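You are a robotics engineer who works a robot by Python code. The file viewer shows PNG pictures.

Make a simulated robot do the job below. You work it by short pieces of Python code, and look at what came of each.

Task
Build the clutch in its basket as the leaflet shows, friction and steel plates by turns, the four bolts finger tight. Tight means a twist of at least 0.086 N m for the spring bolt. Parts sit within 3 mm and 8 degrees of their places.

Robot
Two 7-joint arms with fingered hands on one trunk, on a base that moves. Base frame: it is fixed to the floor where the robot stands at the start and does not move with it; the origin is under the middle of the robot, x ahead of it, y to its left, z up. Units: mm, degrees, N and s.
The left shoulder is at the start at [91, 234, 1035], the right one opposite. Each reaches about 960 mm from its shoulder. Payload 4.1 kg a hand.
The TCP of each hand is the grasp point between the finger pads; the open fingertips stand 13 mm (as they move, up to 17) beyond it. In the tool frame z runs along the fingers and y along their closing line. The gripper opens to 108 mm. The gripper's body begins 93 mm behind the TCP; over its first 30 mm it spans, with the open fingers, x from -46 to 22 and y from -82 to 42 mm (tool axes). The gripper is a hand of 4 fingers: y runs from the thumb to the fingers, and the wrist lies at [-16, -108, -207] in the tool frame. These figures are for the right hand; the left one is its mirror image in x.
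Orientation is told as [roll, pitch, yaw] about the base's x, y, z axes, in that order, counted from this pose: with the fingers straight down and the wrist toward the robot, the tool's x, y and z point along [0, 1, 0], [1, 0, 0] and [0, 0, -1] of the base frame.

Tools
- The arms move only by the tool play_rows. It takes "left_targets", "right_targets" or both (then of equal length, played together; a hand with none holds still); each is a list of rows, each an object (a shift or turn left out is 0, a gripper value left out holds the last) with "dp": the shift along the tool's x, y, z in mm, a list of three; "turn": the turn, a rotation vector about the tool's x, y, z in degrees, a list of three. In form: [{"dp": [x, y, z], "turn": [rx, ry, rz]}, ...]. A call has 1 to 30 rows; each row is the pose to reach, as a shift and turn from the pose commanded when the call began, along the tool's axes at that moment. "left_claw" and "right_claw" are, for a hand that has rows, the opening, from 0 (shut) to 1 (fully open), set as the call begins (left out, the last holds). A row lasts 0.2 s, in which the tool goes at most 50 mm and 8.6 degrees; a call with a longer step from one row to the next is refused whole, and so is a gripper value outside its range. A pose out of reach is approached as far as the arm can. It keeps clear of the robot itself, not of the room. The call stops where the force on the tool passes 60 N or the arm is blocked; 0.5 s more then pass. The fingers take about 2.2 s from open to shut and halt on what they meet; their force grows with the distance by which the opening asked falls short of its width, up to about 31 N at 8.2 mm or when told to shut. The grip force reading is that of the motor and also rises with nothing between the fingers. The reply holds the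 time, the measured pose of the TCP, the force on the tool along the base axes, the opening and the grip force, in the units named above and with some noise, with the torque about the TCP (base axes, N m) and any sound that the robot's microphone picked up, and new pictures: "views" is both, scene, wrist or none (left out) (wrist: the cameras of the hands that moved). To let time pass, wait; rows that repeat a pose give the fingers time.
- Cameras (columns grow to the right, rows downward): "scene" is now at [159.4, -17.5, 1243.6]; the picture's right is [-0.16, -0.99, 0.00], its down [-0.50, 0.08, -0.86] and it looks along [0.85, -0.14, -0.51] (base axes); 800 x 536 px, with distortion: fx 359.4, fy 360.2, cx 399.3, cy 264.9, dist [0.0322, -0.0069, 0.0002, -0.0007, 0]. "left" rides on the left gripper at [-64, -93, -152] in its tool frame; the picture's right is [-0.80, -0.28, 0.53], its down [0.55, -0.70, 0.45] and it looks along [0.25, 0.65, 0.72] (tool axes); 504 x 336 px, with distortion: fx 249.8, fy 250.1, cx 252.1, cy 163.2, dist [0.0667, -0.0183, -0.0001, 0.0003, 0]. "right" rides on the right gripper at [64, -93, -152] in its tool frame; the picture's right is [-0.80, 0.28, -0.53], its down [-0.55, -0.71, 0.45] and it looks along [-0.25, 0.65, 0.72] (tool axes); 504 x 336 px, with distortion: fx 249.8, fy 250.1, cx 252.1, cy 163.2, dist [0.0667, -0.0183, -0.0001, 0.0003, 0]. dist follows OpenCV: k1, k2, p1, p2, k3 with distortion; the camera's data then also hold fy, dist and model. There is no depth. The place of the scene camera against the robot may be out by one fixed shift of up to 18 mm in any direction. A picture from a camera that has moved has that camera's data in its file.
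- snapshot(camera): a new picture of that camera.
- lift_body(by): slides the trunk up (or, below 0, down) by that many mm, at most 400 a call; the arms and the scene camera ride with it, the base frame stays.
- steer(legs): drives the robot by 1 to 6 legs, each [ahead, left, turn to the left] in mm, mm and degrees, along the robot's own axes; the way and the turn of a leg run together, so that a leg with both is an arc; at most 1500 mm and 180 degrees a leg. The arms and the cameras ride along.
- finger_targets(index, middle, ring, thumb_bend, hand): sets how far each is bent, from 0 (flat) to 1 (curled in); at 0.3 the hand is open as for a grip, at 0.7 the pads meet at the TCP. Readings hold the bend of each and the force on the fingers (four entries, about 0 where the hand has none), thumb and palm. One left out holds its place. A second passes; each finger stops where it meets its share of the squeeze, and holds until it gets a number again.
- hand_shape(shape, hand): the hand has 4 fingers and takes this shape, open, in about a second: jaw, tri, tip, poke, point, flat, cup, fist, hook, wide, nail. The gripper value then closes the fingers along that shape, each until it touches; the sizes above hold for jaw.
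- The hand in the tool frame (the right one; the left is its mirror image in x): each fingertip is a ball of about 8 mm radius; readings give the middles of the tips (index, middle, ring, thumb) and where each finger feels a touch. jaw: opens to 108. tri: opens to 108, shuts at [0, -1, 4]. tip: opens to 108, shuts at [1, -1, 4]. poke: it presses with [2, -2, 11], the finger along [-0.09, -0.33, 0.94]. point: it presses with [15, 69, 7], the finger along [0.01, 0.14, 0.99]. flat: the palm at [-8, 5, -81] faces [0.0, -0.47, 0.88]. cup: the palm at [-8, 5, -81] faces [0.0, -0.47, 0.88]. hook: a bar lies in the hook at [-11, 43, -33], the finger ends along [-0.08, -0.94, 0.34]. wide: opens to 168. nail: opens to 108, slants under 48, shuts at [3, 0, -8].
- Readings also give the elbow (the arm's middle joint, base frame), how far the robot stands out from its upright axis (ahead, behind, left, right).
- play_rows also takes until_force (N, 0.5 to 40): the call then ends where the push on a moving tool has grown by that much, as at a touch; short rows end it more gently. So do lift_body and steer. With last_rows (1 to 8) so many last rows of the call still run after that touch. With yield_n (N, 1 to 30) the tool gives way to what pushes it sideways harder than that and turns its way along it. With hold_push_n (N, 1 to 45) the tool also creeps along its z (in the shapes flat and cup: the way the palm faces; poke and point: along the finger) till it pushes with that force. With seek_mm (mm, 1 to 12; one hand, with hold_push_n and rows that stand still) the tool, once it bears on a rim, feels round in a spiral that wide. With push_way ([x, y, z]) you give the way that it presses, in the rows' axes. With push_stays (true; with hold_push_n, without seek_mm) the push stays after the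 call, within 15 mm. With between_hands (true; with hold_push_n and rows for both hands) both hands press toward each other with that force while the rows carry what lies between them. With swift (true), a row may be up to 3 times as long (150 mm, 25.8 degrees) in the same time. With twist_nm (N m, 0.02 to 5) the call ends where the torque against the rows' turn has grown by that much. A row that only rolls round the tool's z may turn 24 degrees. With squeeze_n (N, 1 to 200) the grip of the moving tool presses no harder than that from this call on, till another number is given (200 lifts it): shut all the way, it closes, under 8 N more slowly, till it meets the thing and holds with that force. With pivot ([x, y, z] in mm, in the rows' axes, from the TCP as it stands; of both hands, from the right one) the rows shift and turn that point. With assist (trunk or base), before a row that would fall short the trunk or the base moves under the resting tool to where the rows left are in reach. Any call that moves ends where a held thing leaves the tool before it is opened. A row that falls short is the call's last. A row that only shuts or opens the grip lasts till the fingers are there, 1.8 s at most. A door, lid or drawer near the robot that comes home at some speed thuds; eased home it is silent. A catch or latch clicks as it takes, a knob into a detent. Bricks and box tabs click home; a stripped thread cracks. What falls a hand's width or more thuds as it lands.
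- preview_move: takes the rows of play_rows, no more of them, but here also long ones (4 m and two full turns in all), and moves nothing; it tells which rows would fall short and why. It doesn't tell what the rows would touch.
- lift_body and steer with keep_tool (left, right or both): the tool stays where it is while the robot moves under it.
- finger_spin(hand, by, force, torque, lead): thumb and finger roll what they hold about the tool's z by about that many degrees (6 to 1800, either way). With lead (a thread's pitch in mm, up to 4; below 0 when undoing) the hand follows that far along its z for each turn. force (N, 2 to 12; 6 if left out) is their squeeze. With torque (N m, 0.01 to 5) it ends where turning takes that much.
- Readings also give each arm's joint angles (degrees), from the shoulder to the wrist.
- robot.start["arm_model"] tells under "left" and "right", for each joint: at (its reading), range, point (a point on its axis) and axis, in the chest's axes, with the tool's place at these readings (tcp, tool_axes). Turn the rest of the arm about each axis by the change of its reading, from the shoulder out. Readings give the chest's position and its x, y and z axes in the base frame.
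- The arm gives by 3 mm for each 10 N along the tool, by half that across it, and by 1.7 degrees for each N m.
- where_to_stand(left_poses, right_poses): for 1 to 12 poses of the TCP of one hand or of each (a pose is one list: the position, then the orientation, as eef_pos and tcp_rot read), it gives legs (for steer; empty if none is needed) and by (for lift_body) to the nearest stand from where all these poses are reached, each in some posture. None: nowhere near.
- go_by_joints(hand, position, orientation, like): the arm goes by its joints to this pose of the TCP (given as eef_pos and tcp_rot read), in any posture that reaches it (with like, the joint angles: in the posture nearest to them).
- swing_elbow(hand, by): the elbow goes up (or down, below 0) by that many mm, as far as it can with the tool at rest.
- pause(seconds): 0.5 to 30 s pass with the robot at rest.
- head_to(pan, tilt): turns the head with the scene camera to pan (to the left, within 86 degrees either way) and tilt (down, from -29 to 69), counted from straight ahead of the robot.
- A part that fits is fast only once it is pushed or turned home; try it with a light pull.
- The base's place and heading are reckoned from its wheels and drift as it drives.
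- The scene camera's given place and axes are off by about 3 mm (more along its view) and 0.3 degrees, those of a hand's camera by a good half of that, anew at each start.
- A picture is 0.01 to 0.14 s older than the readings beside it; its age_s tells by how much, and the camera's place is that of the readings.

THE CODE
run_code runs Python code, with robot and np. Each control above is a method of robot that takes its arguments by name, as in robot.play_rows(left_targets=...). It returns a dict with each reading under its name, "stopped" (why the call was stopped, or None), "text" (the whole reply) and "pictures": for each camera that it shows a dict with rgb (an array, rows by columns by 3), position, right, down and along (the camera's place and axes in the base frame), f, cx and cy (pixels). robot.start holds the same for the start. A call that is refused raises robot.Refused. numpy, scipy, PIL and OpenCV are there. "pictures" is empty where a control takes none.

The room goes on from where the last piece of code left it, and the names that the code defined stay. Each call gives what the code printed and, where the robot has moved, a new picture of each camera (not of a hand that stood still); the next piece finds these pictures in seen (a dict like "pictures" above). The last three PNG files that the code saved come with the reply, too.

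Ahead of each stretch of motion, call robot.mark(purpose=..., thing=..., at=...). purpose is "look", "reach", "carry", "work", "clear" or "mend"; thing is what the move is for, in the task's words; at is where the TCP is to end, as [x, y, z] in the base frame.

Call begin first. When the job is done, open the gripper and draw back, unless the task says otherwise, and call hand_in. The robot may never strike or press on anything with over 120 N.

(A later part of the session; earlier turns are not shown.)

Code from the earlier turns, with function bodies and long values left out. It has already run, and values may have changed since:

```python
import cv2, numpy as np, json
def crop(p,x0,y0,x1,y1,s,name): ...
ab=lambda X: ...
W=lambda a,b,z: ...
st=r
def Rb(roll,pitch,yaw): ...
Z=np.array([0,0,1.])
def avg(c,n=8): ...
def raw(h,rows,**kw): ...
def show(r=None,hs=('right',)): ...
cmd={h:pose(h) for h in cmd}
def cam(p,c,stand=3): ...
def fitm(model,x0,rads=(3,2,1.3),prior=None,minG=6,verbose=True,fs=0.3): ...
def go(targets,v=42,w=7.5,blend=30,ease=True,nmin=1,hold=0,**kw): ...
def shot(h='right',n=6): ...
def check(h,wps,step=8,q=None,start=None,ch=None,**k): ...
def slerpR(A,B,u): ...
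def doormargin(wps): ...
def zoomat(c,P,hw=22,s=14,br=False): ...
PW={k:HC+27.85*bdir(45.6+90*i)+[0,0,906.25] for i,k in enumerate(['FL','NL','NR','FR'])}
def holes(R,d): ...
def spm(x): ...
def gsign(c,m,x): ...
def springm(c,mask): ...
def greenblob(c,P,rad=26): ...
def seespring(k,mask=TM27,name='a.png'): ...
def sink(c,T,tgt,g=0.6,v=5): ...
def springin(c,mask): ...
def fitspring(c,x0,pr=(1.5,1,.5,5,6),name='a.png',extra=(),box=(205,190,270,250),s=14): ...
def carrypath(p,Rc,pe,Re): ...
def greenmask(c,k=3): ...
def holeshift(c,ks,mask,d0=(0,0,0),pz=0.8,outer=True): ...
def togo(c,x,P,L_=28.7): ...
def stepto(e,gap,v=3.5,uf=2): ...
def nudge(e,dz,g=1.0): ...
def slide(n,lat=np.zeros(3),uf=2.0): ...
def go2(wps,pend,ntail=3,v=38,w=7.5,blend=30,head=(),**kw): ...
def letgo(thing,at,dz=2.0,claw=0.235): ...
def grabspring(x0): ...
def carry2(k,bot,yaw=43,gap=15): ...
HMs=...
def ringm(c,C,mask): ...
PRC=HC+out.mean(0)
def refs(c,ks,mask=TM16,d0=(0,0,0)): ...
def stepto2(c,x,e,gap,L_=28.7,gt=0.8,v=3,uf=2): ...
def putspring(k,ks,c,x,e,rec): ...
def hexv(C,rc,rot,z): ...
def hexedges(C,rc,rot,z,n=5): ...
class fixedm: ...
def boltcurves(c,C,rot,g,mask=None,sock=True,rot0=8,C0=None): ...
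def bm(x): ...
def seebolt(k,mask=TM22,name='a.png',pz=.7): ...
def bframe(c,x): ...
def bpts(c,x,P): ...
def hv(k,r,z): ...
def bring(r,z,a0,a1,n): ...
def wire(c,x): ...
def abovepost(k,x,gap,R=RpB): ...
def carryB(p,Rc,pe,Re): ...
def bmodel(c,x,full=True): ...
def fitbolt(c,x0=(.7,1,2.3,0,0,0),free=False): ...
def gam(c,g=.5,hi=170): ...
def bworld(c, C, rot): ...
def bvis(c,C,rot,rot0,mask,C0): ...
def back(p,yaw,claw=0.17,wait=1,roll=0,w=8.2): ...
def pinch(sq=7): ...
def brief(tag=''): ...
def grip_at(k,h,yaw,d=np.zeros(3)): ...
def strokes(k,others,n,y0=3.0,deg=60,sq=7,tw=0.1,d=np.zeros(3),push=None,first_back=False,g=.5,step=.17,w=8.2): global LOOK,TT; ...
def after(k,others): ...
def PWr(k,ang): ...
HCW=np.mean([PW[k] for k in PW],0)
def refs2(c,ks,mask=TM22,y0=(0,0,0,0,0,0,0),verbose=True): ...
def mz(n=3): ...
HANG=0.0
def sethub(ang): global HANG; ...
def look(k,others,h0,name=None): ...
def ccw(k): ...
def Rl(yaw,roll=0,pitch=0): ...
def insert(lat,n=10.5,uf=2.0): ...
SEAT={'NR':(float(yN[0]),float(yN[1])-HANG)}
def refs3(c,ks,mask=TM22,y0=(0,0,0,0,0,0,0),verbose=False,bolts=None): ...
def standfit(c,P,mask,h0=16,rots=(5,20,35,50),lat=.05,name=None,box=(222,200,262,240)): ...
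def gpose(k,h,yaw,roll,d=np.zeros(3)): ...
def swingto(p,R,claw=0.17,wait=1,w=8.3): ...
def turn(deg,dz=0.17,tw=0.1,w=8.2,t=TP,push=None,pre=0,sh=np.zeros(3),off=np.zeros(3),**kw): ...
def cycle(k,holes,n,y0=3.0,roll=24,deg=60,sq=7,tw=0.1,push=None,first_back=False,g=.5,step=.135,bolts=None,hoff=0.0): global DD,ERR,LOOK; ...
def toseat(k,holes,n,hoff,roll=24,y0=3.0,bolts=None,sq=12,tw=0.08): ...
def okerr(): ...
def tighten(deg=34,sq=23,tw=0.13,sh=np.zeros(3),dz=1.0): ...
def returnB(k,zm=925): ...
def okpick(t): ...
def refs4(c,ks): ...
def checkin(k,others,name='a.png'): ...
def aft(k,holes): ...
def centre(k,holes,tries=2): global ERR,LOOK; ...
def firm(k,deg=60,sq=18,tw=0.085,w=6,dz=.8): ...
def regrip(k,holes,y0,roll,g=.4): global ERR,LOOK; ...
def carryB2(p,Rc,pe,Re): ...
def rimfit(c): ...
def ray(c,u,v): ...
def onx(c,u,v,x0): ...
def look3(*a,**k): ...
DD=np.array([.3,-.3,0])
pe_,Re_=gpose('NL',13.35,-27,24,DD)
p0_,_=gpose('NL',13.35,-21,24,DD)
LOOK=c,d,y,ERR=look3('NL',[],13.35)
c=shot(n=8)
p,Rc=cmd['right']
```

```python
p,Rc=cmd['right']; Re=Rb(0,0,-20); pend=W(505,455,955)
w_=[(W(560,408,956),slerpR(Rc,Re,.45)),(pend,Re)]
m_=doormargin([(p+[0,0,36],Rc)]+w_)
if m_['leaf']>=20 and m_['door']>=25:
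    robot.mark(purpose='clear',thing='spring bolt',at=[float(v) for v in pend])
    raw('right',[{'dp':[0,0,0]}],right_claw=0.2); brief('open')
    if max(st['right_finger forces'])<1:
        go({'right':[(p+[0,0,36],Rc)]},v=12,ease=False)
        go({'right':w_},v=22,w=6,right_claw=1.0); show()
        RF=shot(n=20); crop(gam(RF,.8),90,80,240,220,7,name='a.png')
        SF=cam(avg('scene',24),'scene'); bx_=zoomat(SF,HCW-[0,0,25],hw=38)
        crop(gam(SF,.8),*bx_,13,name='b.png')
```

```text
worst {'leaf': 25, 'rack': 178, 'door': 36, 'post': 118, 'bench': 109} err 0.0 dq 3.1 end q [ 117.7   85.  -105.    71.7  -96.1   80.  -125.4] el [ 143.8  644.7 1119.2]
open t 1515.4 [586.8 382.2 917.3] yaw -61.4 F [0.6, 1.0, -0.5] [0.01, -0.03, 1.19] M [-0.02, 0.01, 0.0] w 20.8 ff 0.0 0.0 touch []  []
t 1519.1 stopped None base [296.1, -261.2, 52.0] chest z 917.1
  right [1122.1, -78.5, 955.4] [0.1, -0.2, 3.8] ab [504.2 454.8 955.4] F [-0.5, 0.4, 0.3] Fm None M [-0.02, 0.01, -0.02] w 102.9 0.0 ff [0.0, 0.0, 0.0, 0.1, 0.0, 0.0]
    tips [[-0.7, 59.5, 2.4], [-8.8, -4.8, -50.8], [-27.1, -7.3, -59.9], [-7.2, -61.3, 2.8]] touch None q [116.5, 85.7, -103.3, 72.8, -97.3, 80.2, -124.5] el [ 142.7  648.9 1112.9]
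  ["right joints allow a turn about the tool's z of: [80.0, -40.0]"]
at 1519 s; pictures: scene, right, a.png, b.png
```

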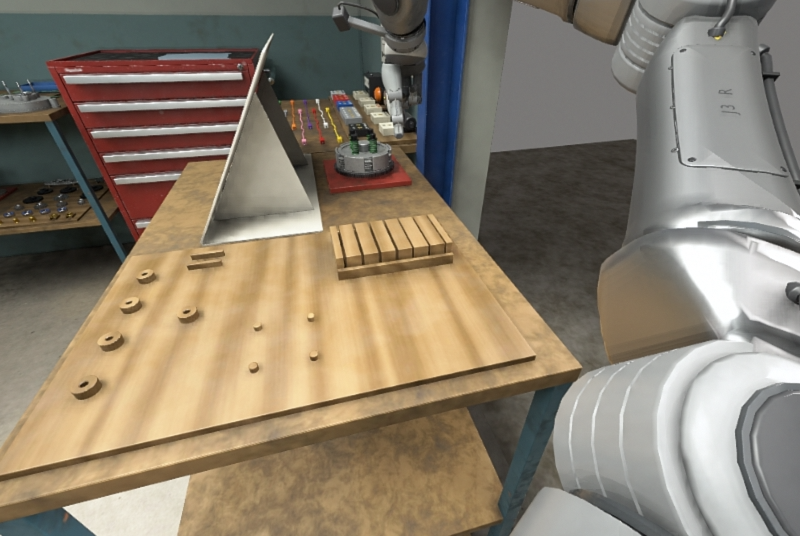

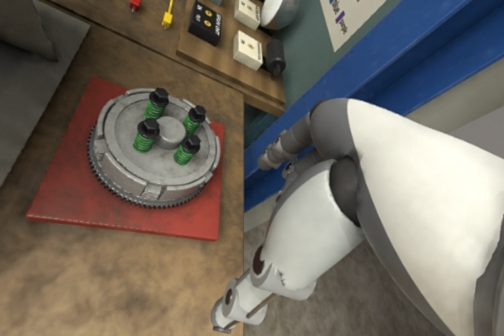

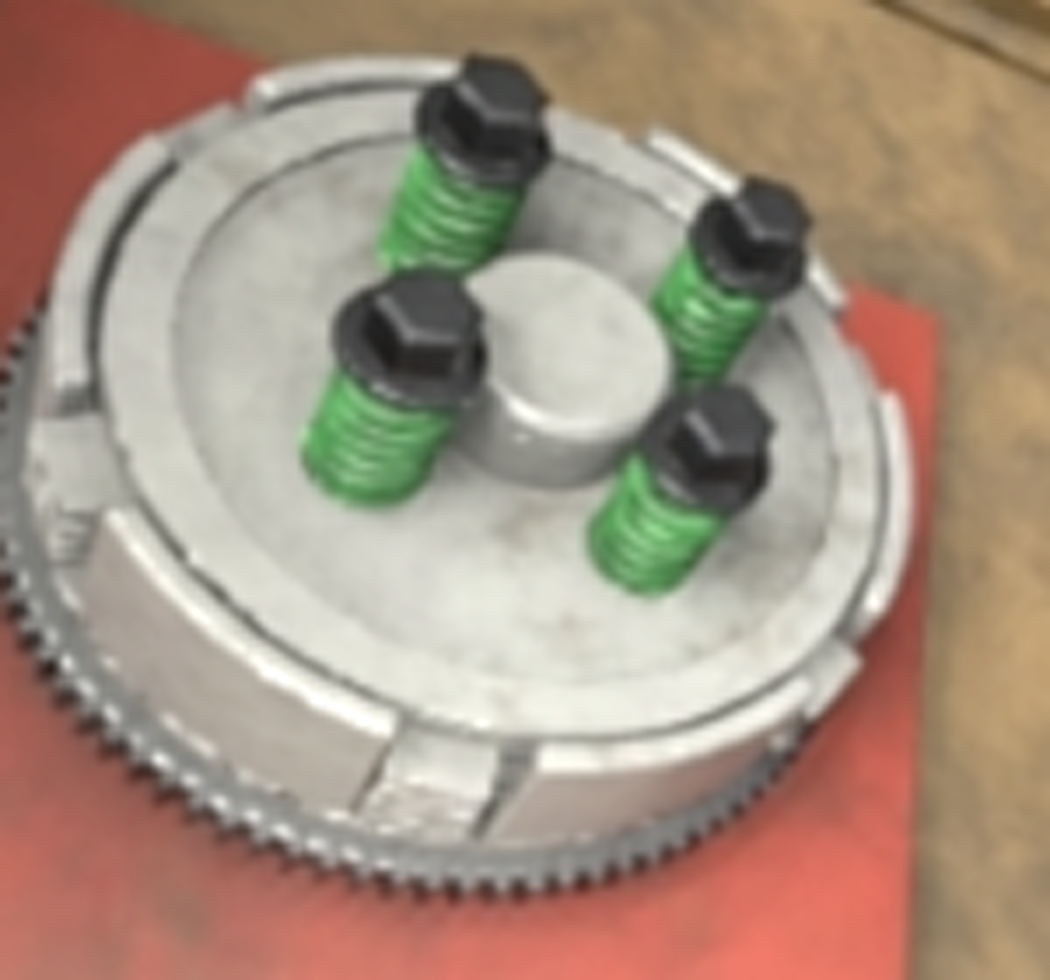

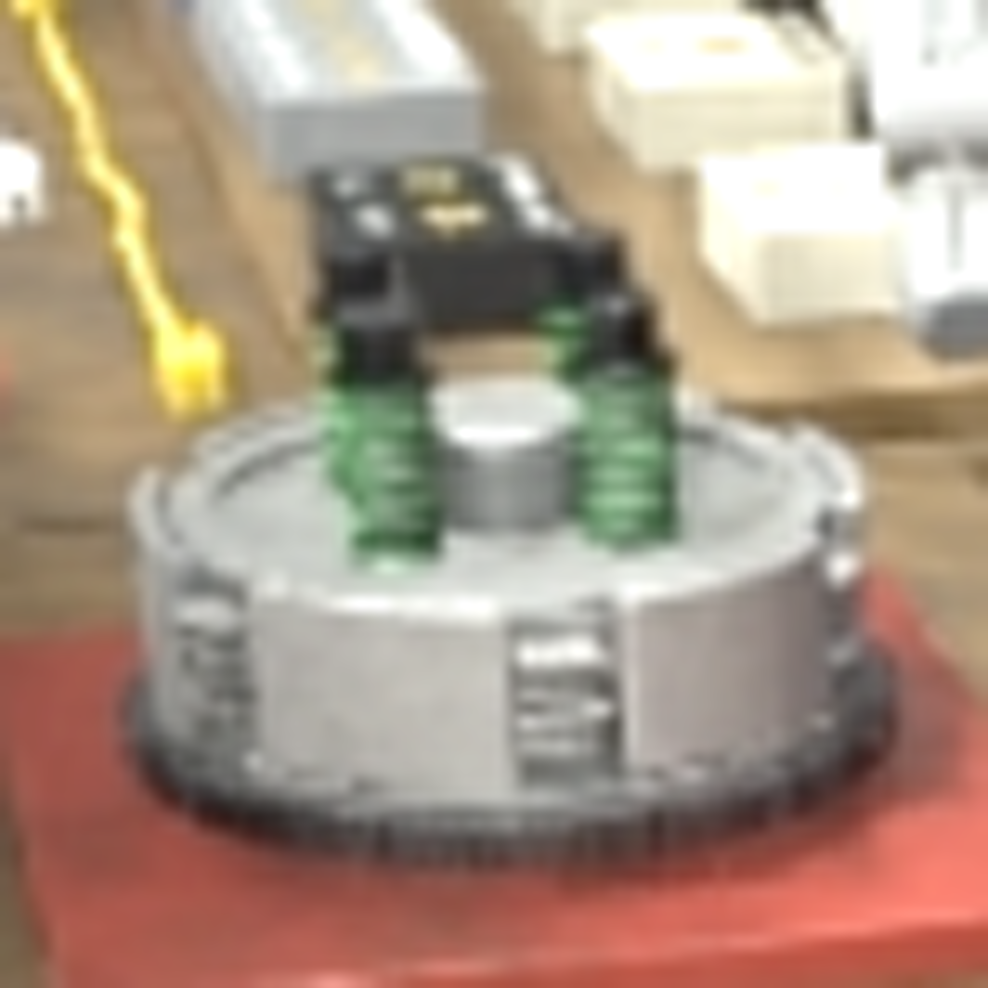

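```python
SEAT['NL']=(13.35,45-HANG)
for b in SEAT: SEAT[b]=(13.35,SEAT[b][1])
HM_save=HMs; NOM=np.zeros((336,504),bool)
def finalm(y):
    gm=greenmask(RF).astype(bool)
    for b in PW:
        u,v=proj(RF,PW[b]+[0,0,8])[0]; yy_,xx_=np.ogrid[:336,:504]; gm=gm|((xx_-u)**2+(yy_-v)**2<13**2)
    o=[(RF,q[1],q[2],q[3]) for q in ringm(RF,PRC+y[:3]+y[4]*Z,gm)]
    for i,b in enumerate(SEAT): o+=bvis(RF,PWr(b,y[3])+y[:3]+[0,0,13.35+y[5+i]],SEAT[b][1]+HANG+y[9+i],SEAT[b][1]+HANG,None,PW[b])
    return o
y=fitm(finalm,np.zeros(13),rads=(2.5,1.6,1.1),minG=2.5,prior=[4,4,2,4,1,1,1,1,1,20,20,20,20],verbose=False)
print('shift',np.round(y[:3],2),'hub angle',round(HANG+y[3],1),'plate dz',round(y[4],2))
for i,b in enumerate(SEAT): print(b,'h',round(13.35+y[5+i],2),'hex turned since tightening',round(y[9+i]-y[3],1))
overlay(gam(RF,.8),[q[1] for q in finalm(y)],box=(90,80,240,220),s=7,name='a.png')
for end in ((430,430,945),(420,410,940)):
    doormargin([(W(*end),Rb(0,0,-8))])
```

```text
shift [-0.2  0.5 -0.4] hub angle -3.8 plate dz 0.43
NR h 13.18 hex turned since tightening 2.7
FL h 13.27 hex turned since tightening 4.5
FR h 13.24 hex turned since tightening 2.0
NL h 13.17 hex turned since tightening 3.2
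worst {'leaf': 77, 'rack': 129, 'door': 40, 'post': 131, 'bench': 115} err 0.0 dq 2.8 end q [ 119.2   93.4 -101.7   90.5  -95.9   79.7 -125.6] el [ 113.6  690.9 1107.1]
worst {'leaf': 62, 'rack': 121, 'door': 40, 'post': 130, 'bench': 115} err 0.0 dq 2.5 end q [ 119.4   92.  -101.7   92.8  -96.2   80.3 -121.9] el [ 118.4  683.3 1110.7]
at 1519 s; pictures: a.png
```

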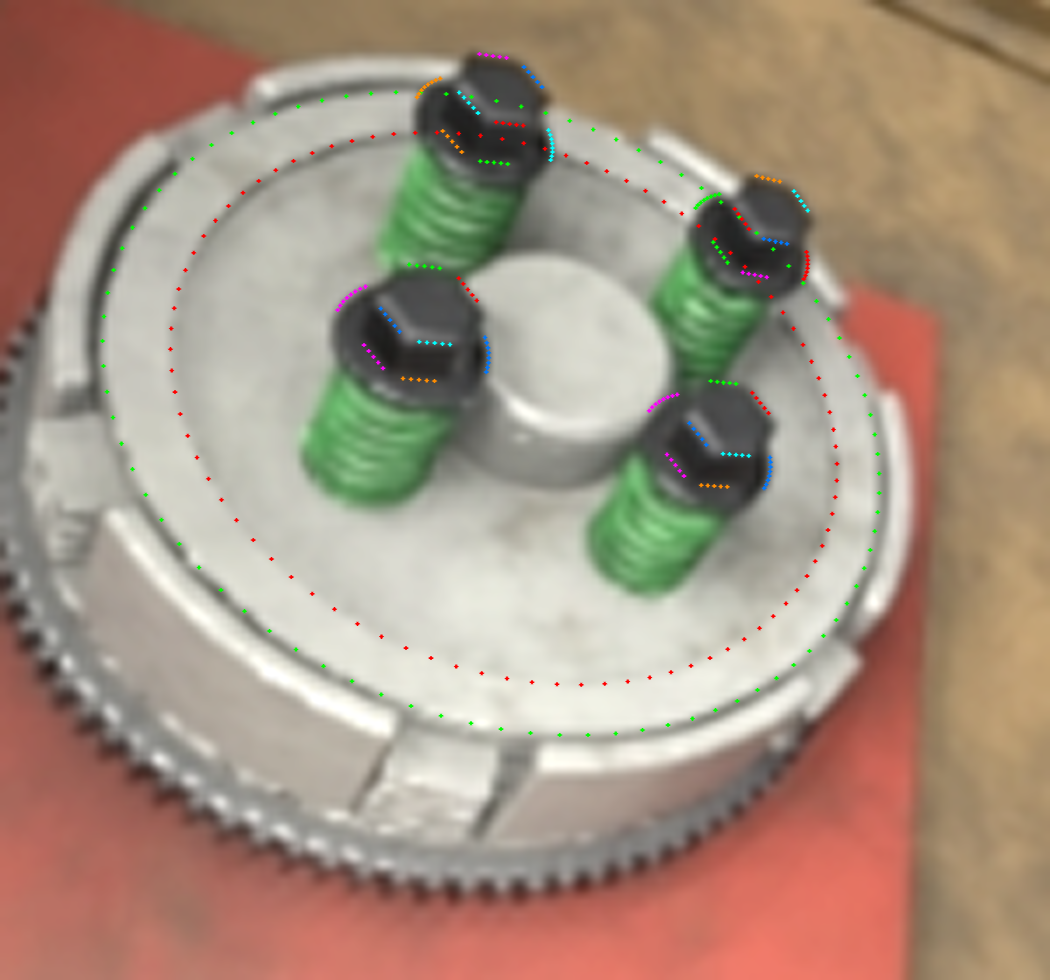

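```python
pend=W(420,420,942); w_=[(pend,Rb(0,0,-10))]; m_=doormargin(w_)
if m_['leaf']>=20 and m_['door']>=25:
    robot.mark(purpose='clear',thing='clutch',at=[float(v) for v in pend])
    go({'right':w_},v=22,w=5); show()
    SF=cam(avg('scene',16),'scene'); crop(gam(SF,.8),*zoomat(SF,HCW-[0,0,25],hw=45),10,name='b.png')
```

```text
worst {'leaf': 67, 'rack': 123, 'door': 40, 'post': 131, 'bench': 116} err 0.0 dq 2.8 end q [ 119.8   92.7 -101.9   92.7  -96.7   81.4 -121. ] el [ 115.4  687.  1110. ]
t 1520.9 stopped None base [296.1, -261.2, 52.0] chest z 916.6
  right [1031.8, -80.9, 945.2] [0.0, -0.1, 14.0] ab [420.7 420.3 945.2] F [-0.8, 0.3, -0.3] Fm None M [-0.01, 0.01, -0.01] w 102.9 0.1 ff [0.0, 0.0, 0.1, 0.0, 0.1, 0.0]
    tips [[-0.7, 59.5, 2.4], [-8.8, -4.8, -50.8], [-27.1, -7.3, -59.9], [-7.2, -61.3, 2.8]] touch None q [121.2, 92.5, -103.3, 92.6, -96.6, 81.1, -120.9] el [ 114.2  687.1 1113.5]
  ["right joints allow a turn about the tool's z of: [110.0, -40.0]"]
at 1521 s; pictures: scene, right, b.png
```

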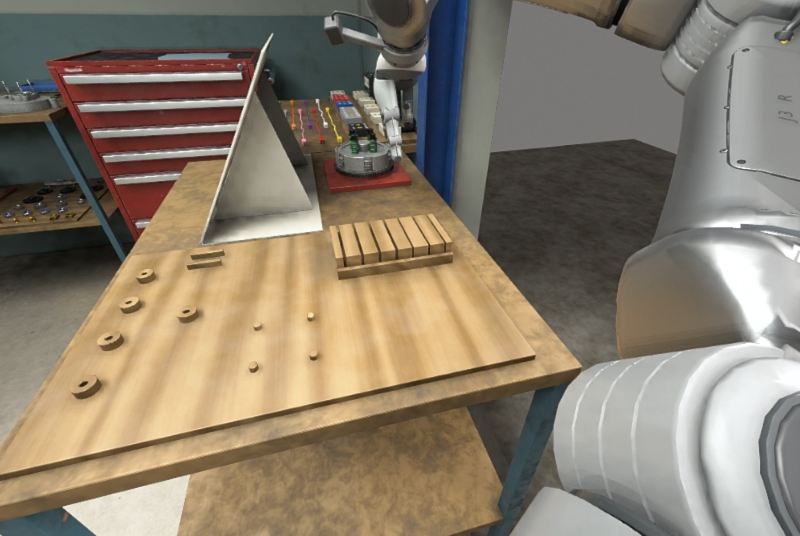

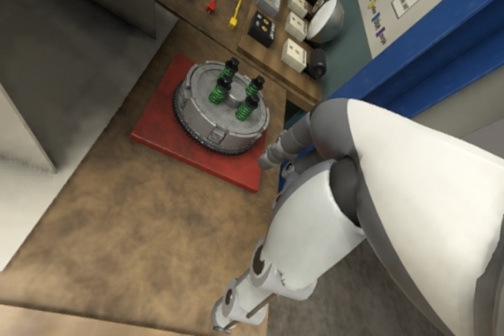

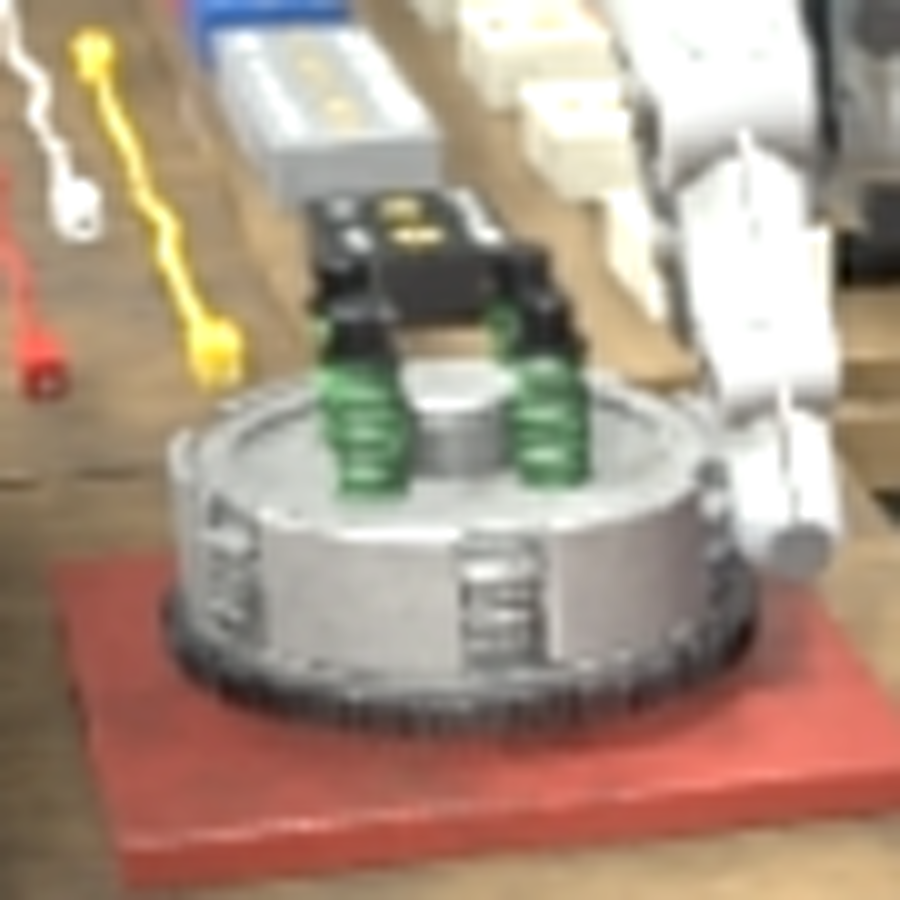

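Request:
hand_in()

```text
Handed in.
```

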